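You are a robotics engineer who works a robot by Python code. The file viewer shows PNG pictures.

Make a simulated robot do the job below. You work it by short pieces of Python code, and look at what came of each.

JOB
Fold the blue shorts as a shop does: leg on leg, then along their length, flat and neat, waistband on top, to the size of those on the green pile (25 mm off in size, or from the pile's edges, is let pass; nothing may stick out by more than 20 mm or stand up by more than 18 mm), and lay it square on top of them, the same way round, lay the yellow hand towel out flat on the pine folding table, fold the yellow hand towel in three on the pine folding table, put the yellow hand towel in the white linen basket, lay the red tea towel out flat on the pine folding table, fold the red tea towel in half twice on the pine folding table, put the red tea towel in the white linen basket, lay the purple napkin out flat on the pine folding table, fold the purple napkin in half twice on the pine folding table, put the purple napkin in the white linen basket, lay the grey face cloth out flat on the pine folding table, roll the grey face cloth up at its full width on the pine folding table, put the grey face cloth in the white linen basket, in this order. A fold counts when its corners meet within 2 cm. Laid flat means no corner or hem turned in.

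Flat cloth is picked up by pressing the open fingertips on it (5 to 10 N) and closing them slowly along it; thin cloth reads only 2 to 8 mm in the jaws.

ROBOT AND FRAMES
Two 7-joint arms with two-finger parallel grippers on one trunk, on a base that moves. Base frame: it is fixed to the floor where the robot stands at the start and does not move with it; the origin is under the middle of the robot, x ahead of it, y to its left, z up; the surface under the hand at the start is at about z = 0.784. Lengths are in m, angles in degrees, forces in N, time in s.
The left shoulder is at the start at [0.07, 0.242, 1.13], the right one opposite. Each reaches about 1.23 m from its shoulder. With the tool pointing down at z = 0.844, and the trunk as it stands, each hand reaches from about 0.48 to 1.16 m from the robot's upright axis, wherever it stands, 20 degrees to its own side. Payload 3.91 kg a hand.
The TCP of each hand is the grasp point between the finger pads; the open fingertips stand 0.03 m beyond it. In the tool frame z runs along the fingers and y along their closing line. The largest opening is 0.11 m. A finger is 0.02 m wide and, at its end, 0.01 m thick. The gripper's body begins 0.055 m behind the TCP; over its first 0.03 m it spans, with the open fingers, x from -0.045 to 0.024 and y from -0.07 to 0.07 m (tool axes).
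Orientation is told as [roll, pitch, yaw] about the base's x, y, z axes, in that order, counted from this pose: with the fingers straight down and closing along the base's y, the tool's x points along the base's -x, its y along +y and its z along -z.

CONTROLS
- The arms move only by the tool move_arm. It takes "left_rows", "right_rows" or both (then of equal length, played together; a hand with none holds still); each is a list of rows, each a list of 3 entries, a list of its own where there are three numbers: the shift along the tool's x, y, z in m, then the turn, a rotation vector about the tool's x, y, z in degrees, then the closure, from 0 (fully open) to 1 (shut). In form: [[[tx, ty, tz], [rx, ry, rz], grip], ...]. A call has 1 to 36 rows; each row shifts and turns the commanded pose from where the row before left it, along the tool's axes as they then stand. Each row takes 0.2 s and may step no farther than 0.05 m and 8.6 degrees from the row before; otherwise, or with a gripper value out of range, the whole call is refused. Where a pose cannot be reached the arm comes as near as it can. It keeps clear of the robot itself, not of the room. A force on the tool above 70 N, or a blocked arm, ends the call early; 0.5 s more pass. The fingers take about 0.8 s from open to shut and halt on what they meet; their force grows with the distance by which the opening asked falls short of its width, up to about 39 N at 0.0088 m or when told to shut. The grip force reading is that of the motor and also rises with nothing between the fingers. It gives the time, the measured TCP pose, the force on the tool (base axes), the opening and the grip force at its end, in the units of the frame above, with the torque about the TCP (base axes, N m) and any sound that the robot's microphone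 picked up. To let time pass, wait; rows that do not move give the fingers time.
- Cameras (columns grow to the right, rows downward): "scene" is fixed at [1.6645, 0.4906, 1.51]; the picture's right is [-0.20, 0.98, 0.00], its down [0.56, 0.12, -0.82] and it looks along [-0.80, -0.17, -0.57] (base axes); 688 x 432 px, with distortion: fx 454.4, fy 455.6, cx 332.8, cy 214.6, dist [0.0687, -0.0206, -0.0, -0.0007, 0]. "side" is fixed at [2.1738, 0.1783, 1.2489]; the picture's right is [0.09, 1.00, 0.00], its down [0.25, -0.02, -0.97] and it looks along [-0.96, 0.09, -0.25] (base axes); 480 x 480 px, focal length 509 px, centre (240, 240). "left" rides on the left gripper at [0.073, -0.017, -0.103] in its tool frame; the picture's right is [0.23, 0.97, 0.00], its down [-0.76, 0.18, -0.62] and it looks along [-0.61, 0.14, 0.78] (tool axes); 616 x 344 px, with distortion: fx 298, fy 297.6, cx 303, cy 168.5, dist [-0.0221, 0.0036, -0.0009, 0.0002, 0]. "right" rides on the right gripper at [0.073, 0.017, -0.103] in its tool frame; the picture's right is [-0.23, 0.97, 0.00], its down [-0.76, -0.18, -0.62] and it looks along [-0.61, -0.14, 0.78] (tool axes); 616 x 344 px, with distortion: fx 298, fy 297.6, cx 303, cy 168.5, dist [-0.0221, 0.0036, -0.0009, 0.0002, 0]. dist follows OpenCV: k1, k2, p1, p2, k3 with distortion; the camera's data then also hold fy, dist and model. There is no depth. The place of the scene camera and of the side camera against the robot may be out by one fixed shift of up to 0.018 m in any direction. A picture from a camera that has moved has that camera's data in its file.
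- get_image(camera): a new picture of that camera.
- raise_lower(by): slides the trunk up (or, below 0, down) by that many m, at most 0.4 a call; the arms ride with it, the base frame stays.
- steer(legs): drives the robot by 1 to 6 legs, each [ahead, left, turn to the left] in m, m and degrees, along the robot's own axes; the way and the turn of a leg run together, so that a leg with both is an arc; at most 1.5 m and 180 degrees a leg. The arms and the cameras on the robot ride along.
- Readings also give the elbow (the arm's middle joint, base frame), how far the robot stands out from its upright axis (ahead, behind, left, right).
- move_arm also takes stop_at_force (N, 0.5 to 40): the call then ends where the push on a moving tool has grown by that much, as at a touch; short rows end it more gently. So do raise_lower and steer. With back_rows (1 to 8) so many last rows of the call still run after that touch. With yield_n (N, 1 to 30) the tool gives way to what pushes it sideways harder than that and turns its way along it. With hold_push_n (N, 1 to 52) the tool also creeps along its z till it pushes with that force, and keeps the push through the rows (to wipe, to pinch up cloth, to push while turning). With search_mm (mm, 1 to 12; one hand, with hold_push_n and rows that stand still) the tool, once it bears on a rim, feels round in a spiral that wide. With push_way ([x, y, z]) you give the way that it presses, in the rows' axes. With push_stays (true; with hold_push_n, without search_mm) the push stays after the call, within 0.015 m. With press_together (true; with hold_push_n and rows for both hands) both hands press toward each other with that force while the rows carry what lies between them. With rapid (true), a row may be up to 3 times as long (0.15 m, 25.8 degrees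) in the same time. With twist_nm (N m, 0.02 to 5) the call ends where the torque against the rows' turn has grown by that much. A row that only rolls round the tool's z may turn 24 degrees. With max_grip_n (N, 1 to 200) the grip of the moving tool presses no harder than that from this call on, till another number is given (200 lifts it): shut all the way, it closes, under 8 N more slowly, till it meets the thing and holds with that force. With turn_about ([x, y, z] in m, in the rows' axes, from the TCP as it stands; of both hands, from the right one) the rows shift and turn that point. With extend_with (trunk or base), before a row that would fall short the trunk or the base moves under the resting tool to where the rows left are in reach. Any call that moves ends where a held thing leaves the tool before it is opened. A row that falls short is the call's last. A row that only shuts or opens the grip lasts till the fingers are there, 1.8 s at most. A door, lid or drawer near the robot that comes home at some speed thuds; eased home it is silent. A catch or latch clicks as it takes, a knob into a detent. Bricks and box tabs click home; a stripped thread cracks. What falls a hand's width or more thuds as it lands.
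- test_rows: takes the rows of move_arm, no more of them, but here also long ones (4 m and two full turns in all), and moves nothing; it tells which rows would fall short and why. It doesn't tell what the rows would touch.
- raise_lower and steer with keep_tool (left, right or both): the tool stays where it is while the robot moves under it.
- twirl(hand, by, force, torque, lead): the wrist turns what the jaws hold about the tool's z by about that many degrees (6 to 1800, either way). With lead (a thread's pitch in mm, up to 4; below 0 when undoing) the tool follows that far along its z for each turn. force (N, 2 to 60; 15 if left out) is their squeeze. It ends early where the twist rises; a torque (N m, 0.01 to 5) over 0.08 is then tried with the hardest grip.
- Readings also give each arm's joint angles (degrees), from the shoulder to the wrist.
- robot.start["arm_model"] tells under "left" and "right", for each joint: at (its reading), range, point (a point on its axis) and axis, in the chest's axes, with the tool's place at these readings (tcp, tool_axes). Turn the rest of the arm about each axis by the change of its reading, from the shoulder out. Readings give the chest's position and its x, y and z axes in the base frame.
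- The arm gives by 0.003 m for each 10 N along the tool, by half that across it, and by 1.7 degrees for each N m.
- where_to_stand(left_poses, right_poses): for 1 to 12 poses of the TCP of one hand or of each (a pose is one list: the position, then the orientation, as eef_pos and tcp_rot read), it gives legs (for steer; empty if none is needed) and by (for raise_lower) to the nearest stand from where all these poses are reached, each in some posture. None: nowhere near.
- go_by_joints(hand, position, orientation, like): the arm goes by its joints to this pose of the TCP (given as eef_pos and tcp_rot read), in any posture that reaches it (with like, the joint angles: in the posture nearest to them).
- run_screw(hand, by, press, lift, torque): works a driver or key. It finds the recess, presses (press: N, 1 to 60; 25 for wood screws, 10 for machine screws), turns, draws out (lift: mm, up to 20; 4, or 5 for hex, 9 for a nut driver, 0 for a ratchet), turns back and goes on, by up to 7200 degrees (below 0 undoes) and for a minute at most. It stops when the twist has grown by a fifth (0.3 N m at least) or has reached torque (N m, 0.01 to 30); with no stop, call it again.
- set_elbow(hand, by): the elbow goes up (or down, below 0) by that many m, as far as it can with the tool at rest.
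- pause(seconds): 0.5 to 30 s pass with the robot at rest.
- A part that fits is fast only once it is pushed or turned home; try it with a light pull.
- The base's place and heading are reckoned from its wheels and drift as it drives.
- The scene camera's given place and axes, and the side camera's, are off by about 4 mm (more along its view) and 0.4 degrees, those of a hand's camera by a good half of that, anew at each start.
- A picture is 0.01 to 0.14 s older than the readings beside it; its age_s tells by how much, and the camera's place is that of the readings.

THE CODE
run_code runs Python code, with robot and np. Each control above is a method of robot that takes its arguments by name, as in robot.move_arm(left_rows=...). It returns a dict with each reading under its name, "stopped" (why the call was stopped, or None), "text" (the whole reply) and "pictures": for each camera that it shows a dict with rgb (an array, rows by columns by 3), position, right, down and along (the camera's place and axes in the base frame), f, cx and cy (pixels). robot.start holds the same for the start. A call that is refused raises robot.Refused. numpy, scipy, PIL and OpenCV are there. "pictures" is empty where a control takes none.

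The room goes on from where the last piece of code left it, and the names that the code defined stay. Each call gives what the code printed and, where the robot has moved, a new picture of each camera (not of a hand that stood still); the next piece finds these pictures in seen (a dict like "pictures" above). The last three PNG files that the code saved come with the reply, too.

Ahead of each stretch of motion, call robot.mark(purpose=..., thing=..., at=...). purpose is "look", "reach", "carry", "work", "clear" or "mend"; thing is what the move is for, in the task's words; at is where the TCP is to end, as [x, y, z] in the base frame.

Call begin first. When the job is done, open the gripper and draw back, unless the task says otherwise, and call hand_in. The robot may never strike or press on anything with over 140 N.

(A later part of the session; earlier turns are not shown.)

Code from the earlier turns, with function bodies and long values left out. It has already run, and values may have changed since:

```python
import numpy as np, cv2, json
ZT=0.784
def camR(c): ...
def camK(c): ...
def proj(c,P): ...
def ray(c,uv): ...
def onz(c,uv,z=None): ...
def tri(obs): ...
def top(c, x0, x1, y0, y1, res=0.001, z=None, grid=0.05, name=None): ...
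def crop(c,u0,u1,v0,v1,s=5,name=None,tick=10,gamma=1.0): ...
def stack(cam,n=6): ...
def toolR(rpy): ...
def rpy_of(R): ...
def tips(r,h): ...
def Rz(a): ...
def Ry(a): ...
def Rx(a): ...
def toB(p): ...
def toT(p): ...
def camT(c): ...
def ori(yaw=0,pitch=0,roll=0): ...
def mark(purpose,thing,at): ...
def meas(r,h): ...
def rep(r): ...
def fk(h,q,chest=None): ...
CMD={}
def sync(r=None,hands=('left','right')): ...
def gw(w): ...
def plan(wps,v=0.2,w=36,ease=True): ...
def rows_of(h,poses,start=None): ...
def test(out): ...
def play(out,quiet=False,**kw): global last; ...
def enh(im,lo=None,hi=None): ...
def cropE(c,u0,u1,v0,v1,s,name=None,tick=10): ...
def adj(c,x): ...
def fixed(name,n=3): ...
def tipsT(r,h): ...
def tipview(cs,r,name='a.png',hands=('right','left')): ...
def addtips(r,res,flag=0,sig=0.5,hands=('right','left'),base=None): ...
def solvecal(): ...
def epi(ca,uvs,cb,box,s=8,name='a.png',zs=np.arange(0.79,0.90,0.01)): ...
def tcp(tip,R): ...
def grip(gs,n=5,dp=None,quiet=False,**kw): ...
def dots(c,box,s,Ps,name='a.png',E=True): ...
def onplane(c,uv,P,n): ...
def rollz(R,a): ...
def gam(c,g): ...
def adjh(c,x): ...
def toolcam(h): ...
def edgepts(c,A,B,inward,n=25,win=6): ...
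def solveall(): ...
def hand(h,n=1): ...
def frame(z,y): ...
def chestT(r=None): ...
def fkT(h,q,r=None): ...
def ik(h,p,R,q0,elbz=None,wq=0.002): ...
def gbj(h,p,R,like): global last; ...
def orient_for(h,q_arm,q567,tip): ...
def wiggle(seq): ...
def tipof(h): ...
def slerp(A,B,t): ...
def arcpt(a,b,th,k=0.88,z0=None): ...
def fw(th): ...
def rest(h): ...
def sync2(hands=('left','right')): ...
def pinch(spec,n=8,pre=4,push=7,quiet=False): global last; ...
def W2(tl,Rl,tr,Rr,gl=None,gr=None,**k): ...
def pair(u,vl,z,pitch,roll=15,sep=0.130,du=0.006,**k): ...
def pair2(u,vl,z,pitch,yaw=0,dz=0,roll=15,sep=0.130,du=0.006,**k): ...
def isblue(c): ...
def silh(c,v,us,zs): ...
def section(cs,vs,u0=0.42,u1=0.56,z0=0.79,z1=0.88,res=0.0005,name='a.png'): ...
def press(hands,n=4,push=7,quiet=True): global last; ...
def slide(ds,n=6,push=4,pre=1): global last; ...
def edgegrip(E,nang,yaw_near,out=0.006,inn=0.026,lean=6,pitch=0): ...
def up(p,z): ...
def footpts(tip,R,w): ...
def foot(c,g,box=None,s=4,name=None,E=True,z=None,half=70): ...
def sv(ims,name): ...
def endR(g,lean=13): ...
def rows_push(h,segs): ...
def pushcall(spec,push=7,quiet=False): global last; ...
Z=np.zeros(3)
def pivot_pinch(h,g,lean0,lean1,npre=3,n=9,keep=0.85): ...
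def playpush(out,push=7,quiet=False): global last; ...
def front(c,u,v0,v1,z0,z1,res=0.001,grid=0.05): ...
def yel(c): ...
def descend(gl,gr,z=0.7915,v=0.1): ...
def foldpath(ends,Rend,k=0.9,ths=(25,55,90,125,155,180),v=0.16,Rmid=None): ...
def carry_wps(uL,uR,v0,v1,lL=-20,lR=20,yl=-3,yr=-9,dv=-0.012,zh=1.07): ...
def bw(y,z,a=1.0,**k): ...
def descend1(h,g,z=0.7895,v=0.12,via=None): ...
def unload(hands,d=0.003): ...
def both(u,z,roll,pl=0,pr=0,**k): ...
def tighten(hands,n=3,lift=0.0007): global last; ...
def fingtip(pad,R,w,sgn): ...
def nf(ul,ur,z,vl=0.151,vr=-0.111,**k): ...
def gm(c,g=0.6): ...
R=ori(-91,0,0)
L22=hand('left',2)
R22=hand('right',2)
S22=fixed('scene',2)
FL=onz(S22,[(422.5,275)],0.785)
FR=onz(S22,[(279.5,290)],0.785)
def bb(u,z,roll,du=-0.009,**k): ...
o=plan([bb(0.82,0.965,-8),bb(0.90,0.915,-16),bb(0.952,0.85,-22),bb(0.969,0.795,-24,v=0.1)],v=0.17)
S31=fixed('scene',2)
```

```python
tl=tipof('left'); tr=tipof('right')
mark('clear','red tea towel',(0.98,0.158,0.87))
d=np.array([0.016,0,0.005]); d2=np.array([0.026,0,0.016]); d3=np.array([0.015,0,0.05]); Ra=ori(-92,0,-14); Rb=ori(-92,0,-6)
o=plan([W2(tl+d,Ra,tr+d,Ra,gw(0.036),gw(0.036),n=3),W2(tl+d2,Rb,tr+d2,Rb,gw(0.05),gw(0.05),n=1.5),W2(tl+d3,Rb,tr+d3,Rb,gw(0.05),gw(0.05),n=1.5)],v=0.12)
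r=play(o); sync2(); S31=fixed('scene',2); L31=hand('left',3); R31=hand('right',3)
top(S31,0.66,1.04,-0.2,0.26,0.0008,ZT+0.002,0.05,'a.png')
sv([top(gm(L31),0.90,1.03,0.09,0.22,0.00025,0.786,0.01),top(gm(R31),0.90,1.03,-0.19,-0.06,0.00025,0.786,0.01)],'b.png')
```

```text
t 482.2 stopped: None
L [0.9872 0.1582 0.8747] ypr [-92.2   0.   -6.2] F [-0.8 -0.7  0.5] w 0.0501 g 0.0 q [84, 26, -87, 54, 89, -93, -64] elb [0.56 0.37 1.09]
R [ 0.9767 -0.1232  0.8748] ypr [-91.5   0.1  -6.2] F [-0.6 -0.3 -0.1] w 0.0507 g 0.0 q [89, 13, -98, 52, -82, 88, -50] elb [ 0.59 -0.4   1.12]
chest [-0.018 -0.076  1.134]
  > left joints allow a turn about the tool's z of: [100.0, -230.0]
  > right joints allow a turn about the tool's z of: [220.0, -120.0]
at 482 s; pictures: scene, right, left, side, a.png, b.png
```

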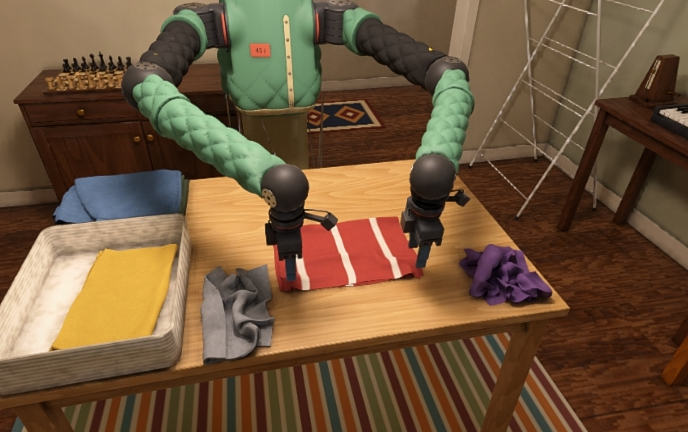

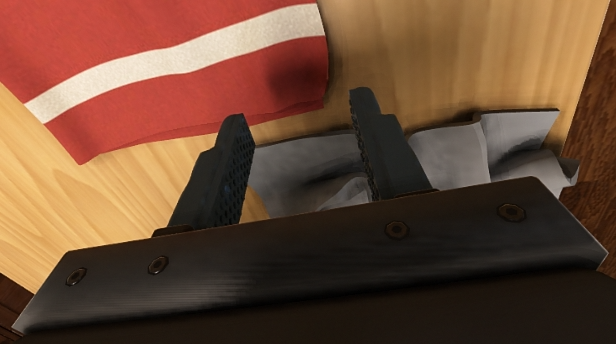

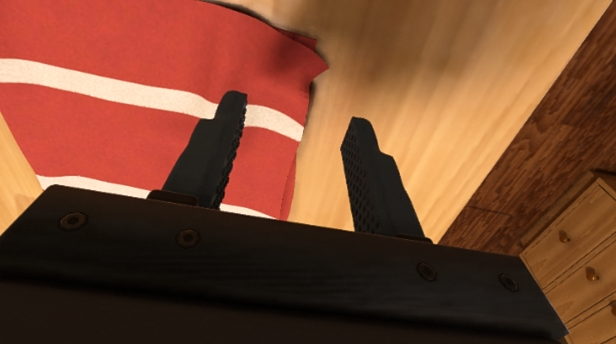

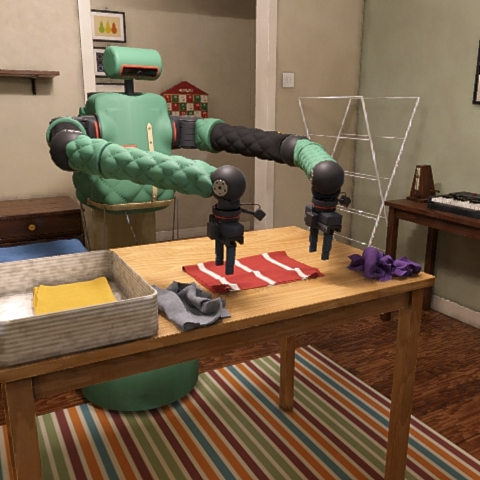

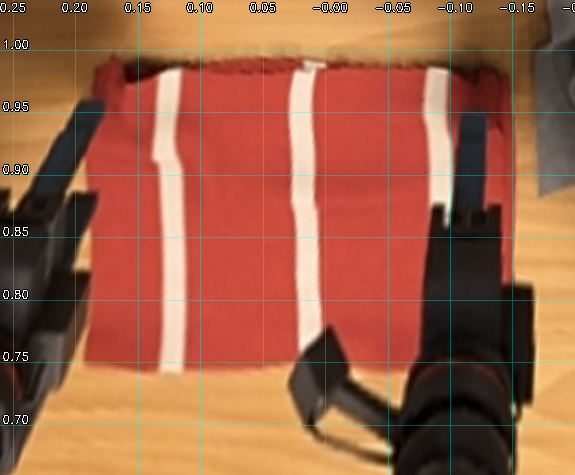

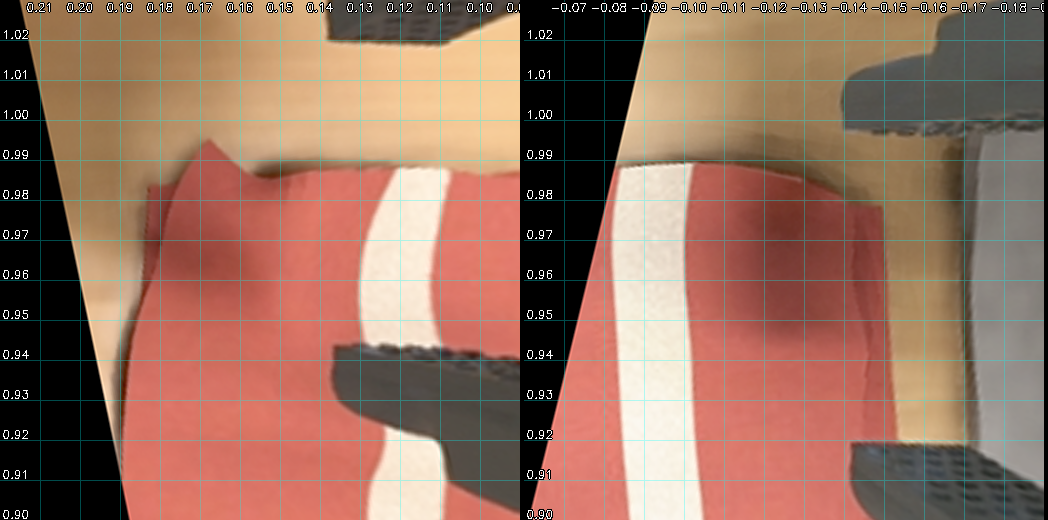

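```python
S31=fixed('scene',5); D31=fixed('side',5); L31=hand('left',5)
Ps=[onz(L31,[(329,67)],z) for z in (0.786,0.791,0.796,0.801)]+[onz(L31,[(317,39)],0.785)]
print(np.round(Ps,3))
sv([crop(L31,230,350,0,130,4,gamma=0.5),dots(gm(S31),(405,435,258,288),14,Ps,None,False),dots(gm(D31),(305,335,258,288),14,Ps,None,False)],'a.png')
```

```text
[[0.996 0.168 0.786]
 [0.995 0.17  0.791]
 [0.995 0.172 0.796]
 [0.995 0.173 0.801]
 [0.984 0.183 0.785]]
at 482 s; pictures: a.png
```

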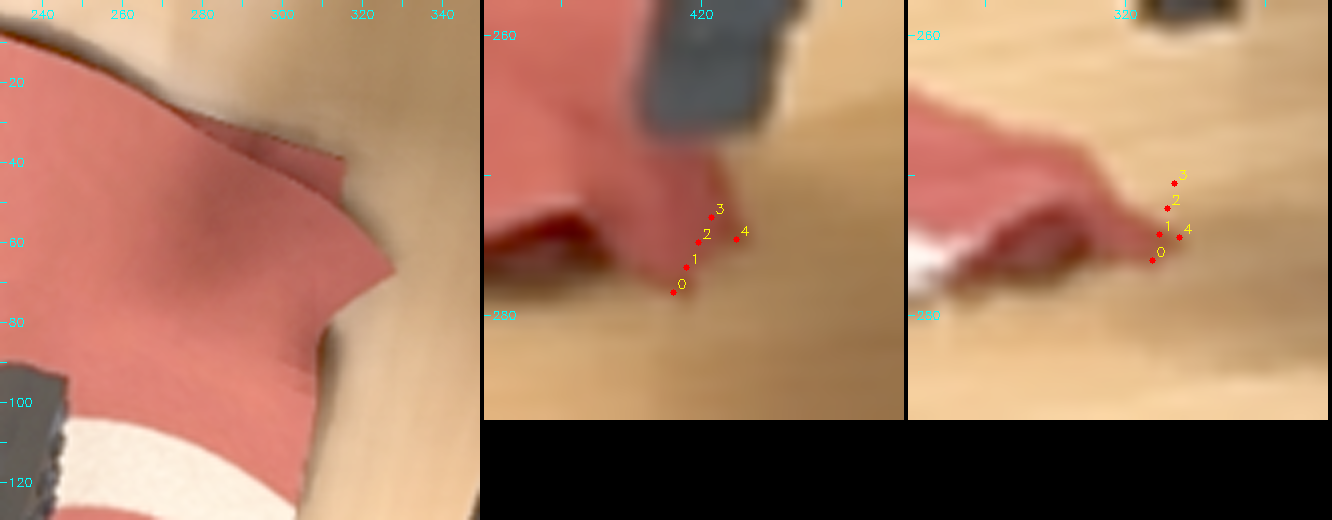

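```python
R=ori(-92,0,0)
mark('work','red tea towel',(0.982,0.149,0.816))
o=plan([W2((0.982,0.149,0.82),R,(0.965,-0.11,0.865),ori(-55,0,0),gw(0.004),gw(0.04)),W2((0.982,0.149,0.7895),R,(0.96,-0.09,0.875),ori(-15,0,0),gw(0.004),gw(0.036))],v=0.06,w=41)
r=play(o,quiet=True); press(['left'],5,7); unload(['left'])
o=plan([{'left':(tcp((0.982,0.149,0.81),R),R,None),'n':1},{'left':(tcp((0.975,0.15,0.85),R),R,gw(0.036))}],v=0.12)
r=play(o); sync2(); L31=hand('left',3); S31=fixed('scene',3)
sv([top(gm(L31),0.90,1.03,0.09,0.22,0.0003,0.786,0.01),top(S31,0.70,1.04,-0.2,0.24,0.0008,ZT+0.002,0.05)],'a.png')
```

```text
! off left [ 0.0016  0.0002 -0.0024] 0.5
[('left', array([0.9819, 0.1492, 0.7853]), array([-1.5,  0.1,  8.2]))]
t 487.4 stopped: None
L [0.9764 0.1508 0.8812] ypr [-91.9  -0.2   0. ] F [-0.1  0.4  0.4] w 0.0364 g 0.0 q [84, 29, -86, 62, 85, -88, -58] elb [0.54 0.39 1.08]
R [ 0.9615 -0.0903  0.9063] ypr [-15.5  -0.1   0. ] F [0.  0.3 0.3] w 0.0364 g 0.2 q [90, 14, -96, 60, -87, 85, -119] elb [ 0.59 -0.42  1.13]
chest [-0.019 -0.077  1.136]
  > left joints allow a turn about the tool's z of: [110.0, -230.0]
at 487 s; pictures: scene, right, left, side, a.png
```

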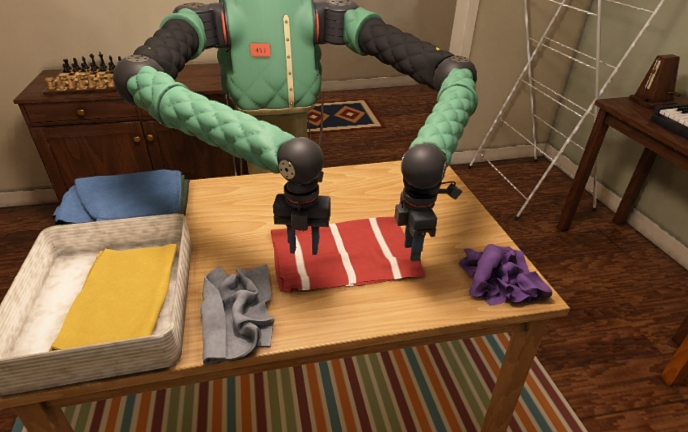

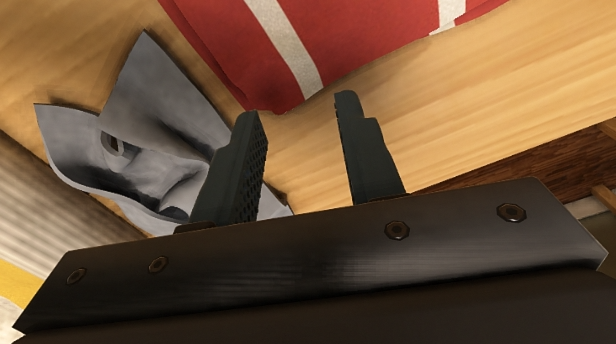

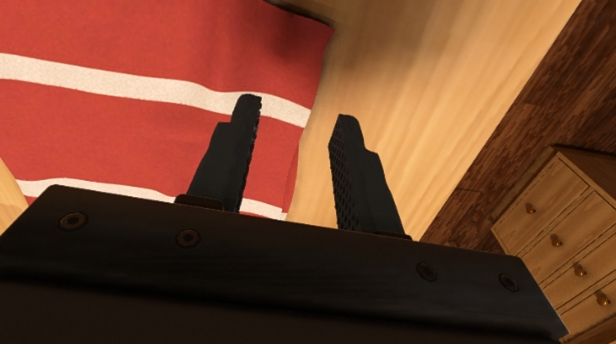

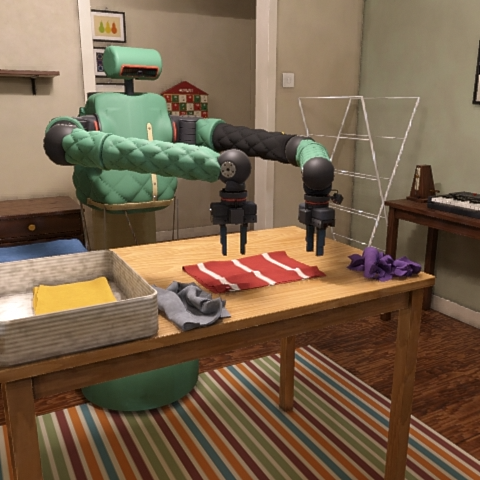

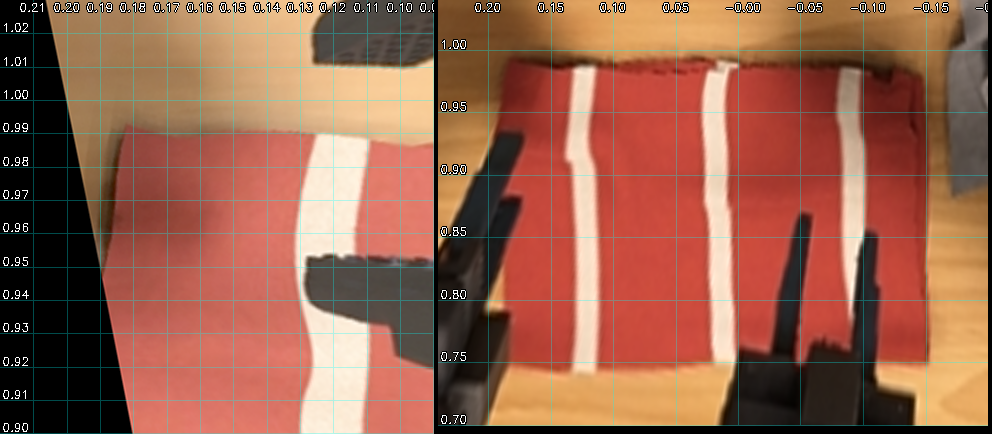

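```python
def midgrip(u,v,yaw=0,w=0.036):
    n=Rz(yaw)@np.array([0,-1.,0])
    return dict(tip=np.array([u,v,ZT]),R=ori(yaw,0,0),w=w,n=n,yaw=yaw,sg=1,pitch=0,lean=0)
gl=midgrip(0.764,0.019); gr=midgrip(0.966,0.020)
o=plan([W2((0.86,0.15,0.88),ori(-50,0,0),(0.962,-0.075,0.865),ori(-5,0,0),gw(0.036),gw(0.036)),
        W2((0.765,0.06,0.85),ori(-10,0,0),(0.966,-0.01,0.85),gr['R']),
        W2(up(gl['tip'],0.805),gl['R'],up(gr['tip'],0.805),gr['R']),W2(up(gl['tip'],0.790),gl['R'],up(gr['tip'],0.790),gr['R'],v=0.05)],v=0.16,w=41)
t=test(o); print(t)
if 'every row' in t:
    mark('reach','red tea towel',up(gl['tip'],0.816))
    r=play(o,quiet=True); press(['left','right'],4,7)
    L32=hand('left',2); R32=hand('right',2); S32=fixed('scene',3)
    top(S32,0.70,1.04,-0.2,0.24,0.0008,ZT+0.002,0.05,'a.png')
```

```text
every row is in reach
  ! off right [-0.0021 -0.0005 -0.0015] 0.3
[('left', array([0.7637, 0.0181, 0.785 ]), array([-1.2,  1.1,  9.9])), ('right', array([0.9647, 0.0208, 0.7876]), array([-1.2,  0.4,  6.4]))]
at 492 s; pictures: scene, right, left, side, a.png
```

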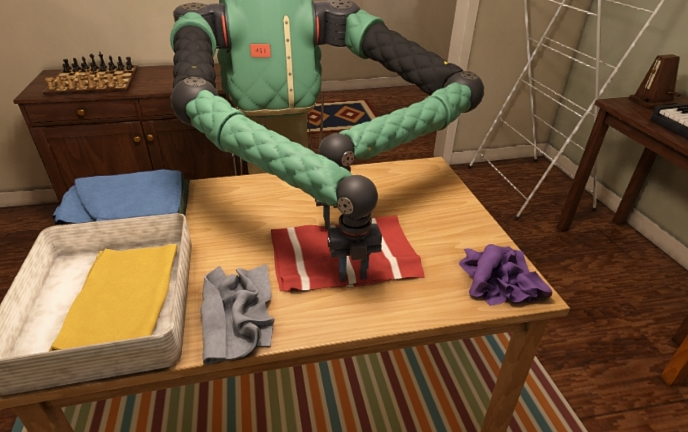

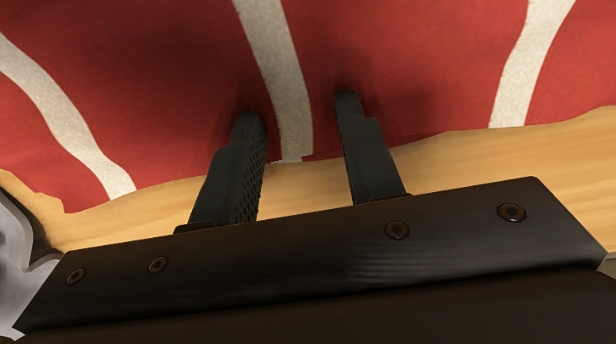

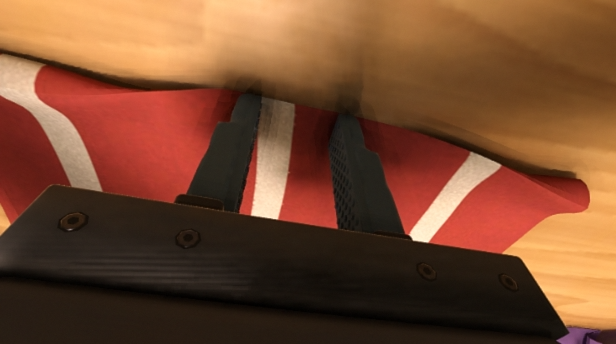

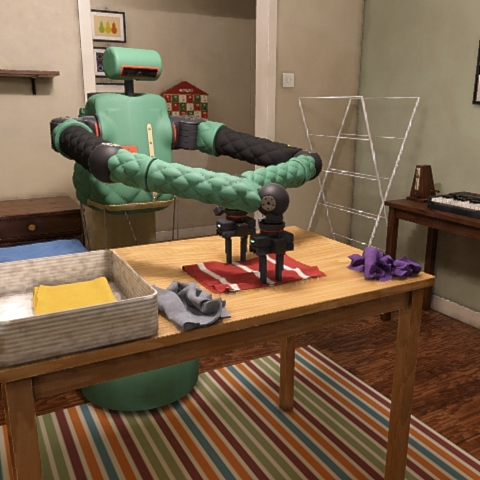

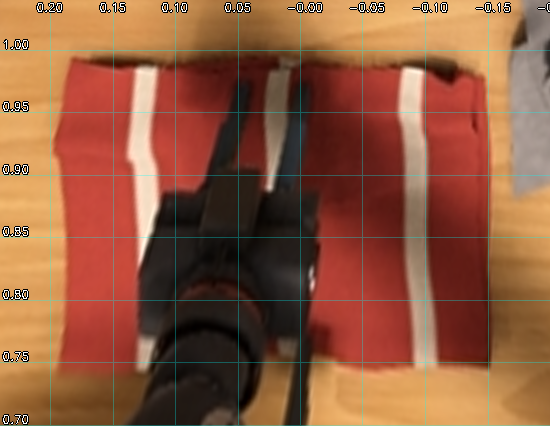

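```python
CMD['left'][2]=CMD['right'][2]=gw(0.036)
r=pushcall({'left':[(5,Z,1.0),(1,Z,None)],'right':[(5,Z,1.0),(1,Z,None)]},push=7); unload(['left','right'])
weak=[h for h in('left','right') if r[h+'_grasp_force']<25]
if weak: tighten(weak)
L32=hand('left',2); R32=hand('right',2); S33=fixed('scene',3)
top(S33,0.70,1.04,-0.2,0.24,0.0008,ZT+0.002,0.05,'a.png'); sv([crop(L32,195,395,30,200,3,gamma=0.6),crop(R32,195,395,30,200,3,gamma=0.6),crop(gm(S33),330,375,255,300,8)],'b.png')
```

```text
t 495.1 stopped: None
L [0.7649 0.0185 0.817 ] ypr [ 0.1  0.  -0.2] F [ 2.6 -1.1  5.9] w 0.0017 g 23.4 q [77, 35, -86, 98, 79, -88, 63] elb [0.51 0.44 1.02]
R [0.9646 0.0206 0.8176] ypr [ 0.3 -0.3 -0.1] F [-1.5 -0.6  5.4] w 0.0085 g 31.1 q [85, 2, -97, 47, -89, 81, -135] elb [ 0.59 -0.31  1.08]
chest [-0.021 -0.076  1.132]
  > left joints allow a turn about the tool's z of: [230.0, -110.0]
  > right joints allow a turn about the tool's z of: [300.0, -30.0]
left tip [0.7649 0.0184 0.787 ]
right tip [0.9648 0.0206 0.7876]
[('left', 0.002, 39.2)]
at 496 s; pictures: scene, right, left, side, a.png, b.png
```

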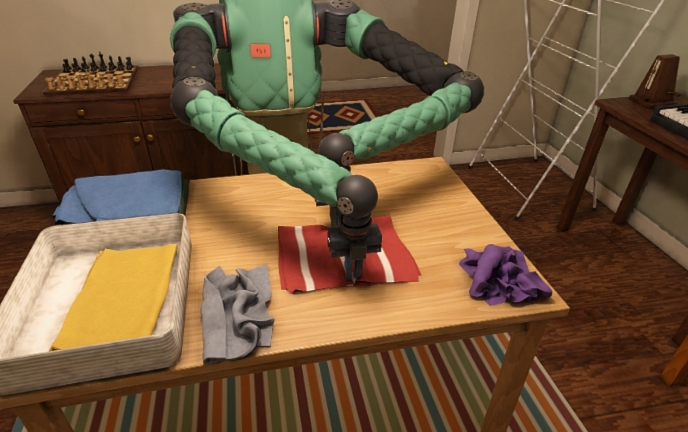

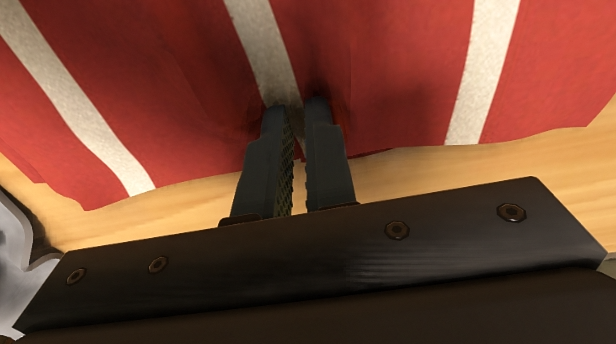

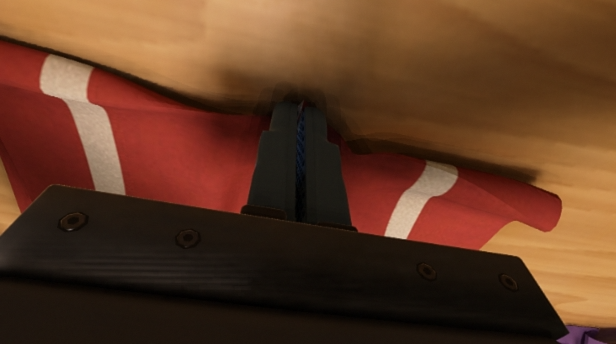

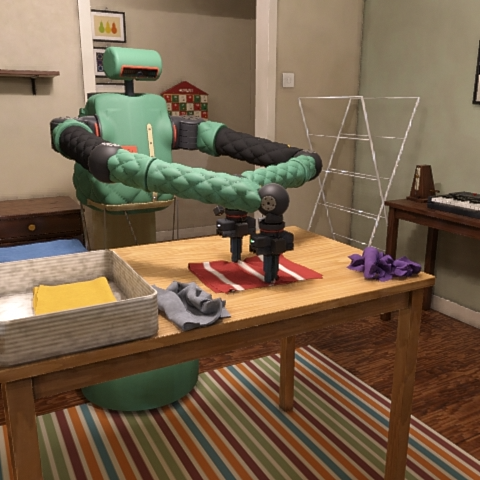

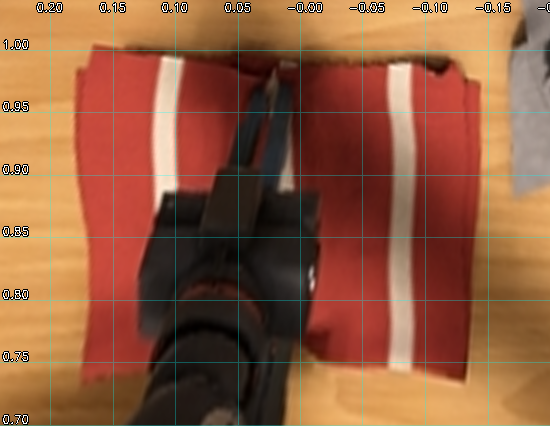

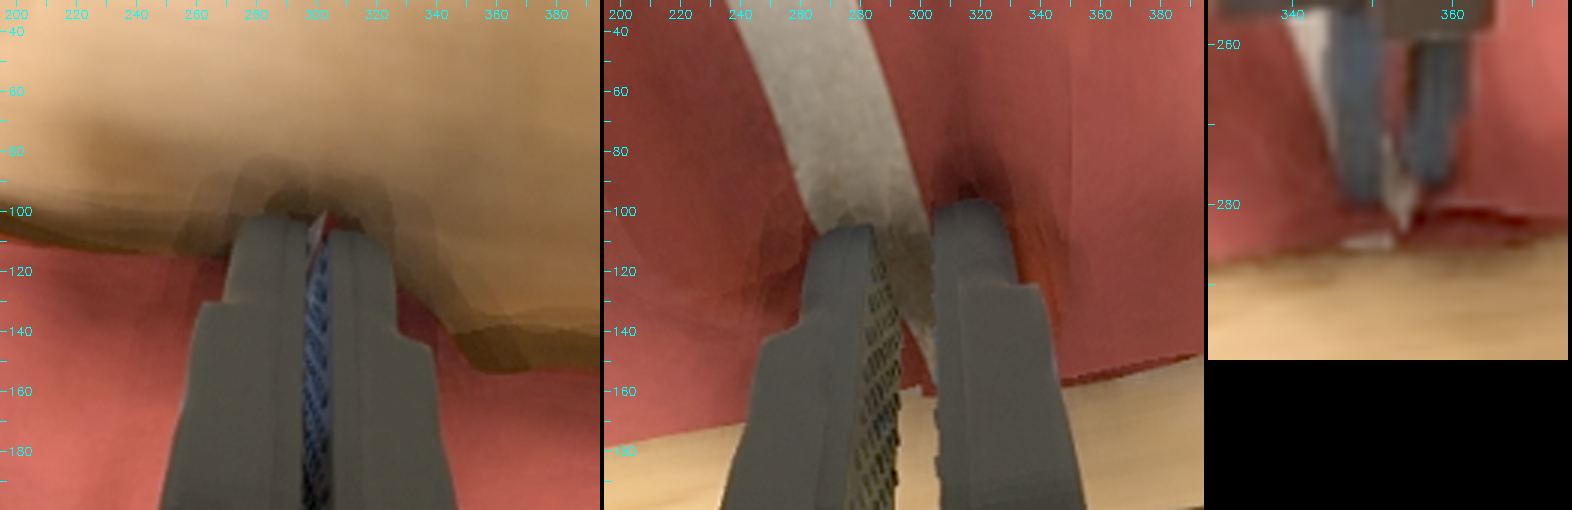

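```python
print(onz(R32,[(296,162),(385,150),(230,175)],0.785).round(4))
mark('mend','red tea towel',(0.98,0.02,0.817))
t=tipof('right'); R=CMD['right'][1]; R8=ori(0,8,0)
o=plan([{'right':(tcp(t+[0,0,0.001],R),R,gw(0.036)),'n':3},{'right':(tcp(up(t,0.797),R),R,None),'n':1},{'right':(tcp((0.979,0.018,0.80),R8),R8,None),'n':2}],ease=False)
r=play(o); sync2(['right']); R32=hand('right',3); S33=fixed('scene',3)
sv([top(gm(R32),0.93,1.02,-0.05,0.09,0.00025,0.785,0.01),top(S33,0.70,1.04,-0.2,0.24,0.0008,ZT+0.002,0.05)],'a.png')
```

```text
[[ 0.9931  0.0116  0.785 ]
 [ 0.9961  0.0615  0.785 ]
 [ 0.9937 -0.0285  0.785 ]]
t 498.6 stopped: None
L [0.7644 0.0181 0.8171] ypr [ 0.2 -0.1 -0.2] F [0.7 0.4 3.9] w 0.002 g 39.2 q [77, 35, -86, 98, 79, -88, 63] elb [0.51 0.44 1.02]
R [0.9839 0.0185 0.827 ] ypr [ 0.1  8.2 -0.2] F [-0.5 -0.  -0.6] w 0.0362 g 0.0 q [84, -5, -95, 29, -84, 90, -146] elb [ 0.59 -0.23  1.07]
chest [-0.02  -0.076  1.132]
  > right joints allow a turn about the tool's z of: [320.0, -20.0]
  ! off right [ 0.0008  0.0005 -0.0027] 0.3
at 499 s; pictures: scene, right, side, a.png
```

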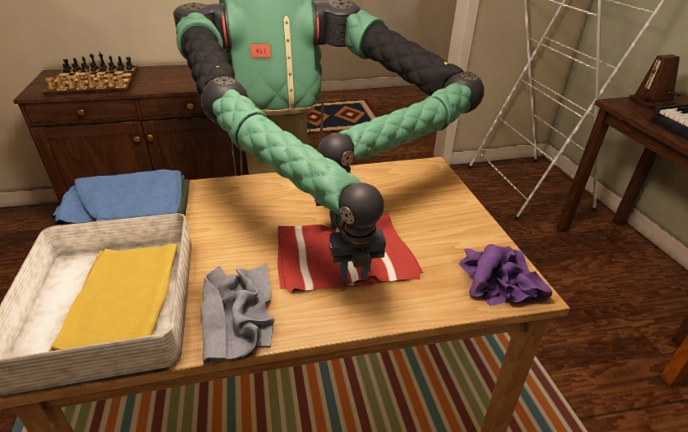

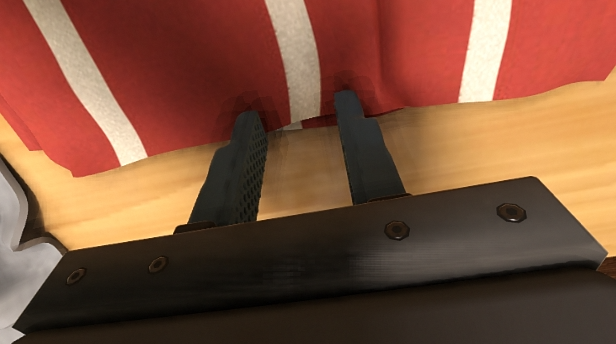

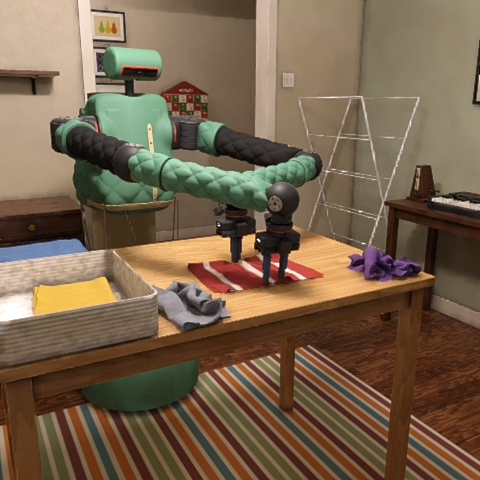

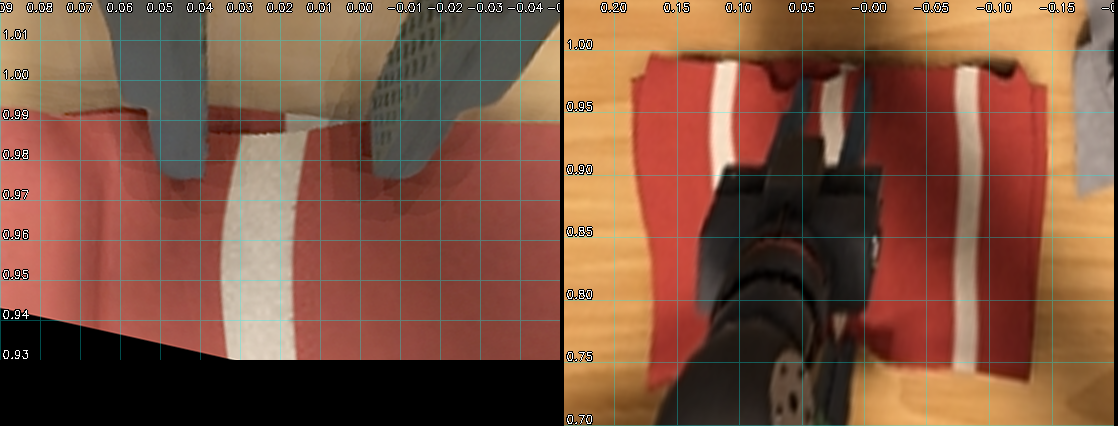

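```python
R8=ori(0,8,0)
r=play(plan([{'right':(tcp((0.973,0.024,0.790),R8),R8,None),'n':2}],ease=False),quiet=True)
r=pushcall({'right':[(3,Z,None),(4,(-0.011,-0.008,0),None)]},push=4,quiet=True); unload(['right'],0.002)
t=tipof('right')
r=play(plan([{'right':(tcp(up(t,0.797),R8),R8,None),'n':1.5},{'right':(tcp((0.979,0.017,0.798),R8),R8,None),'n':2}],ease=False),quiet=True)
sync2(['right']); R32=hand('right',3); S33=fixed('scene',3); print(tipof('right'))
sv([top(gm(R32),0.93,1.02,-0.05,0.09,0.00025,0.785,0.01),top(S33,0.70,1.04,-0.2,0.24,0.0008,ZT+0.002,0.05)],'a.png')
```

```text
right tip [0.9591 0.014  0.7882]
[0.97939208 0.01613243 0.79789801]
at 503 s; pictures: scene, side, a.png
```

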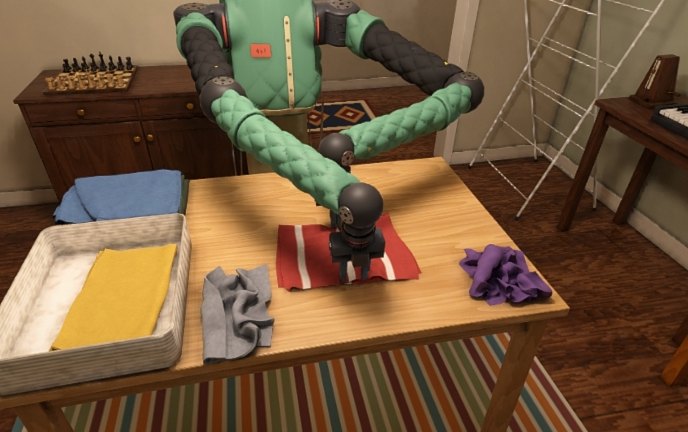

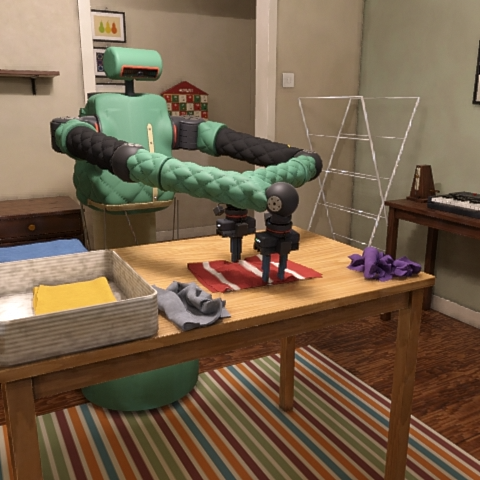

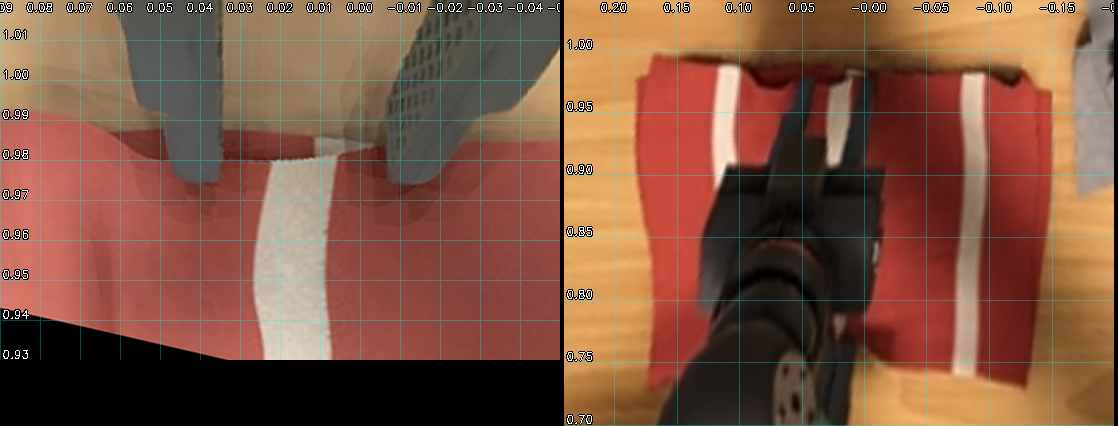

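```python
Rp=ori(-6,8,-1.5); c=np.array([0.977,0.013,0.7895])
r=play(plan([{'right':(tcp(c,Rp),Rp,gw(0.036)),'n':3}],ease=False),quiet=True); sync2(['right']); print(tipof('right'))
ny=Rp[:,1]*np.sign(Rp[1,1]); ny[2]=0
r=pushcall({'right':[(4,Z,None),(7,-ny*0.015,1.0),(1,Z,None)]},push=8); unload(['right'])
if r['right_grasp_force']<25 or r['right_grip_width']>0.005: tighten(['right'])
R32=hand('right',2); S33=fixed('scene',3); D33=fixed('side',3)
top(S33,0.70,1.04,-0.2,0.24,0.0008,ZT+0.002,0.05,'a.png'); sv([crop(R32,195,395,30,200,3,gamma=0.6),crop(gm(S33),325,375,255,300,10),crop(gm(D33),245,290,260,300,10)],'b.png')
```

```text
[0.97787196 0.01496589 0.78902714]
t 506.4 stopped: None
L [0.7641 0.0184 0.8147] ypr [ 0.2  0.  -0.2] F [ 0.7 -0.4  2.5] w 0.002 g 38.8 q [76, 35, -86, 98, 79, -88, 63] elb [0.51 0.44 1.02]
R [ 9.792e-01 -5.000e-04  8.159e-01] ypr [-6.   8.  -1.2] F [-0.3  2.3  7.9] w 0.0 g 25.4 q [84, -2, -95, 34, -85, 89, -138] elb [ 0.59 -0.26  1.07]
chest [-0.02  -0.076  1.133]
  > right joints allow a turn about the tool's z of: [310.0, -30.0]
right tip [ 9.750e-01 -7.000e-04  7.862e-01]
at 506 s; pictures: scene, right, side, a.png, b.png
```

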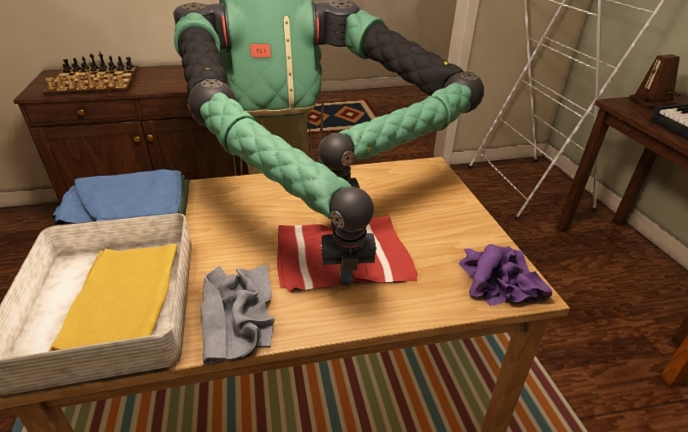

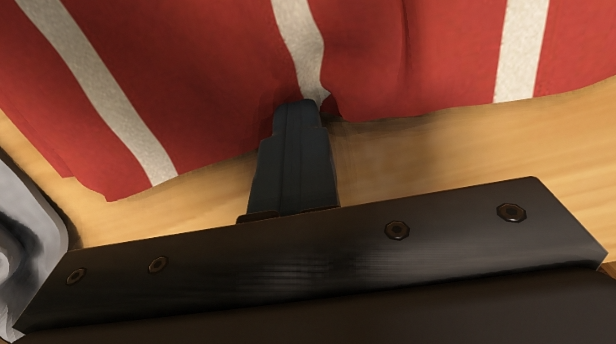

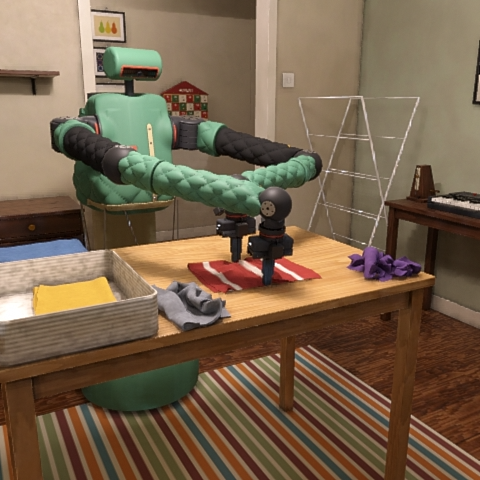

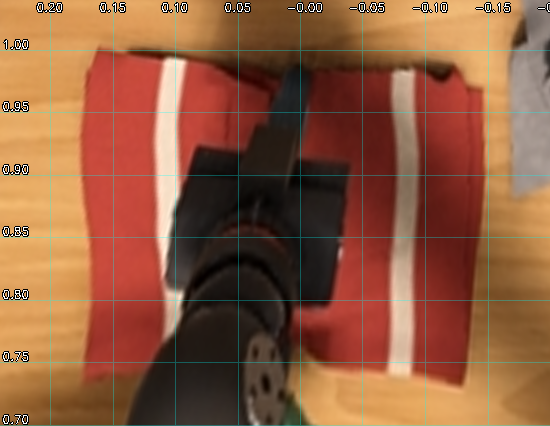

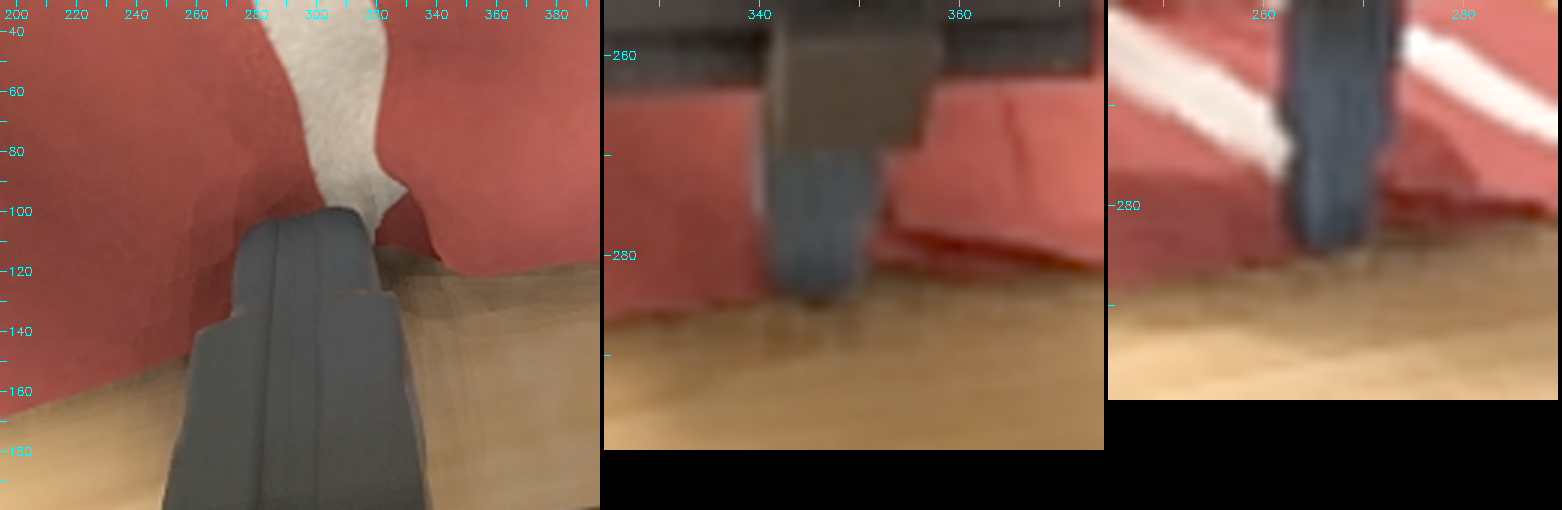

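```python
t=tipof('right'); R=ori(-90,0,-2)
o=plan([{'right':(tcp(up(t,0.805),CMD['right'][1]),None,None),'n':1},{'right':(tcp((0.972,0.012,0.83),R),R,gw(0.04))}],w=42)
r=play(o); sync2(['right']); R32=hand('right',3); S33=fixed('scene',3); D33=fixed('side',3)
sv([top(gm(R32),0.92,1.02,-0.06,0.08,0.00025,0.786,0.01),top(S33,0.70,1.04,-0.2,0.24,0.0008,ZT+0.002,0.05)],'a.png')
sv([crop(gm(S33),315,395,255,300,9),crop(gm(D33),235,305,260,300,10)],'b.png')
```

```text
t 510.6 stopped: None
L [0.7642 0.0183 0.8147] ypr [ 0.2  0.  -0.2] F [ 0.4 -0.5  3.2] w 0.002 g 39.0 q [77, 35, -86, 98, 79, -88, 63] elb [0.51 0.44 1.02]
R [0.9742 0.0109 0.8593] ypr [-89.9  -0.4  -1.8] F [ 0.5 -0.2 -0.5] w 0.0397 g 0.2 q [87, 2, -96, 45, -86, 85, -47] elb [ 0.59 -0.3   1.1 ]
chest [-0.02  -0.077  1.132]
  > right joints allow a turn about the tool's z of: [220.0, -120.0]
at 511 s; pictures: scene, right, side, a.png, b.png
```

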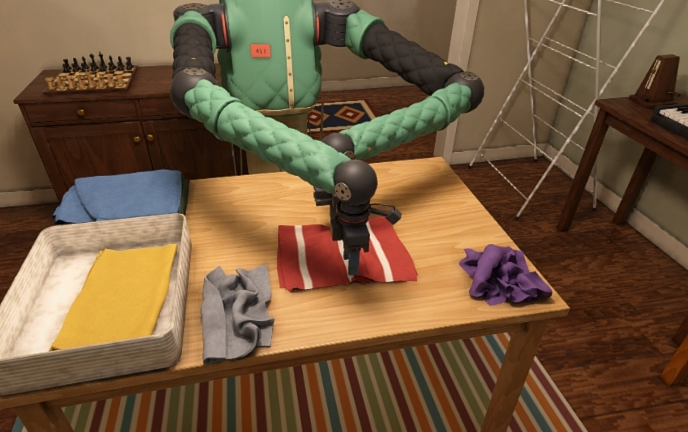

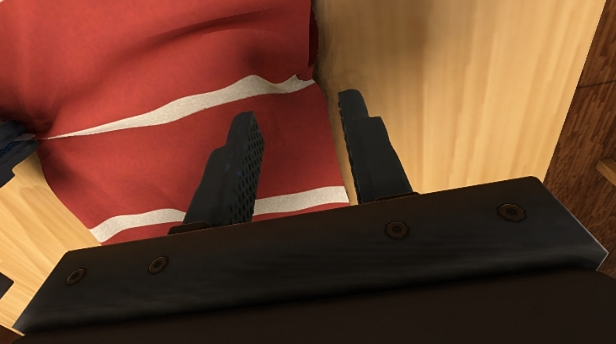

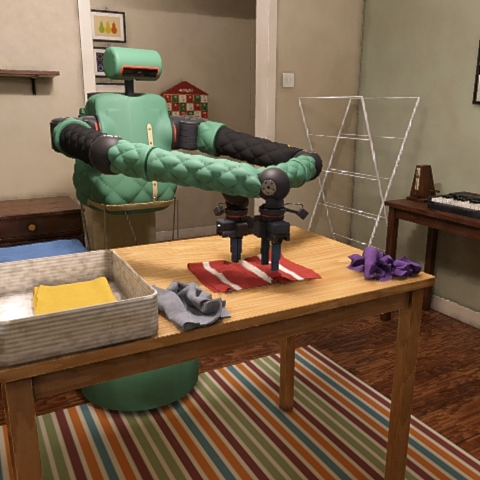

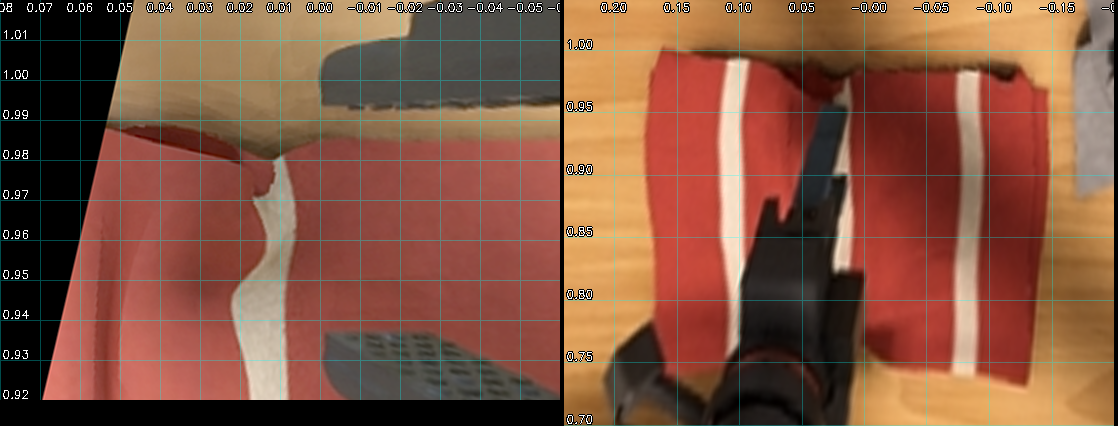

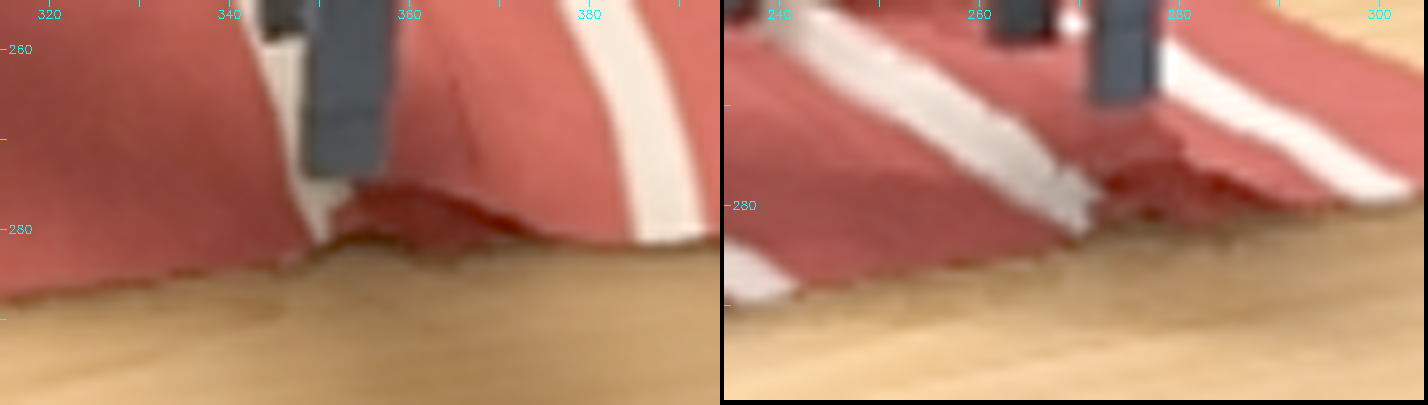

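```python
gr=edgegrip((0.983,0.012),0,-90,out=0.007,inn=0.028,lean=2.5)
r=play(descend1('right',gr,0.7895),quiet=True)
r=playpush({'right':pivot_pinch('right',gr,2.5,4,4,7,keep=0.85)},7); unload(['right'])
if r['right_grasp_force']<25 or r['right_grip_width']>0.006: tighten(['right'])
R32=hand('right',2); S33=fixed('scene',3); D33=fixed('side',3)
sv([crop(R32,195,395,30,200,3,gamma=0.6),crop(gm(S33),325,375,255,300,10),crop(gm(D33),245,290,260,300,10)],'b.png')
```

```text
t 514.6 stopped: None
L [0.7641 0.0184 0.8147] ypr [ 0.2  0.  -0.2] F [ 0.5 -2.5  3.7] w 0.002 g 39.5 q [76, 35, -86, 98, 79, -88, 63] elb [0.51 0.45 1.03]
R [0.9595 0.0114 0.8159] ypr [-90.1   0.5  -3.9] F [1.5 0.  6.3] w 0.0062 g 5.4 q [85, 2, -97, 46, -86, 84, -47] elb [ 0.59 -0.31  1.07]
chest [-0.02  -0.077  1.132]
  > right joints allow a turn about the tool's z of: [220.0, -120.0]
right tip [0.9575 0.0116 0.786 ]
[('right', 0.0024, 39.3)]
at 516 s; pictures: scene, right, side, b.png
```

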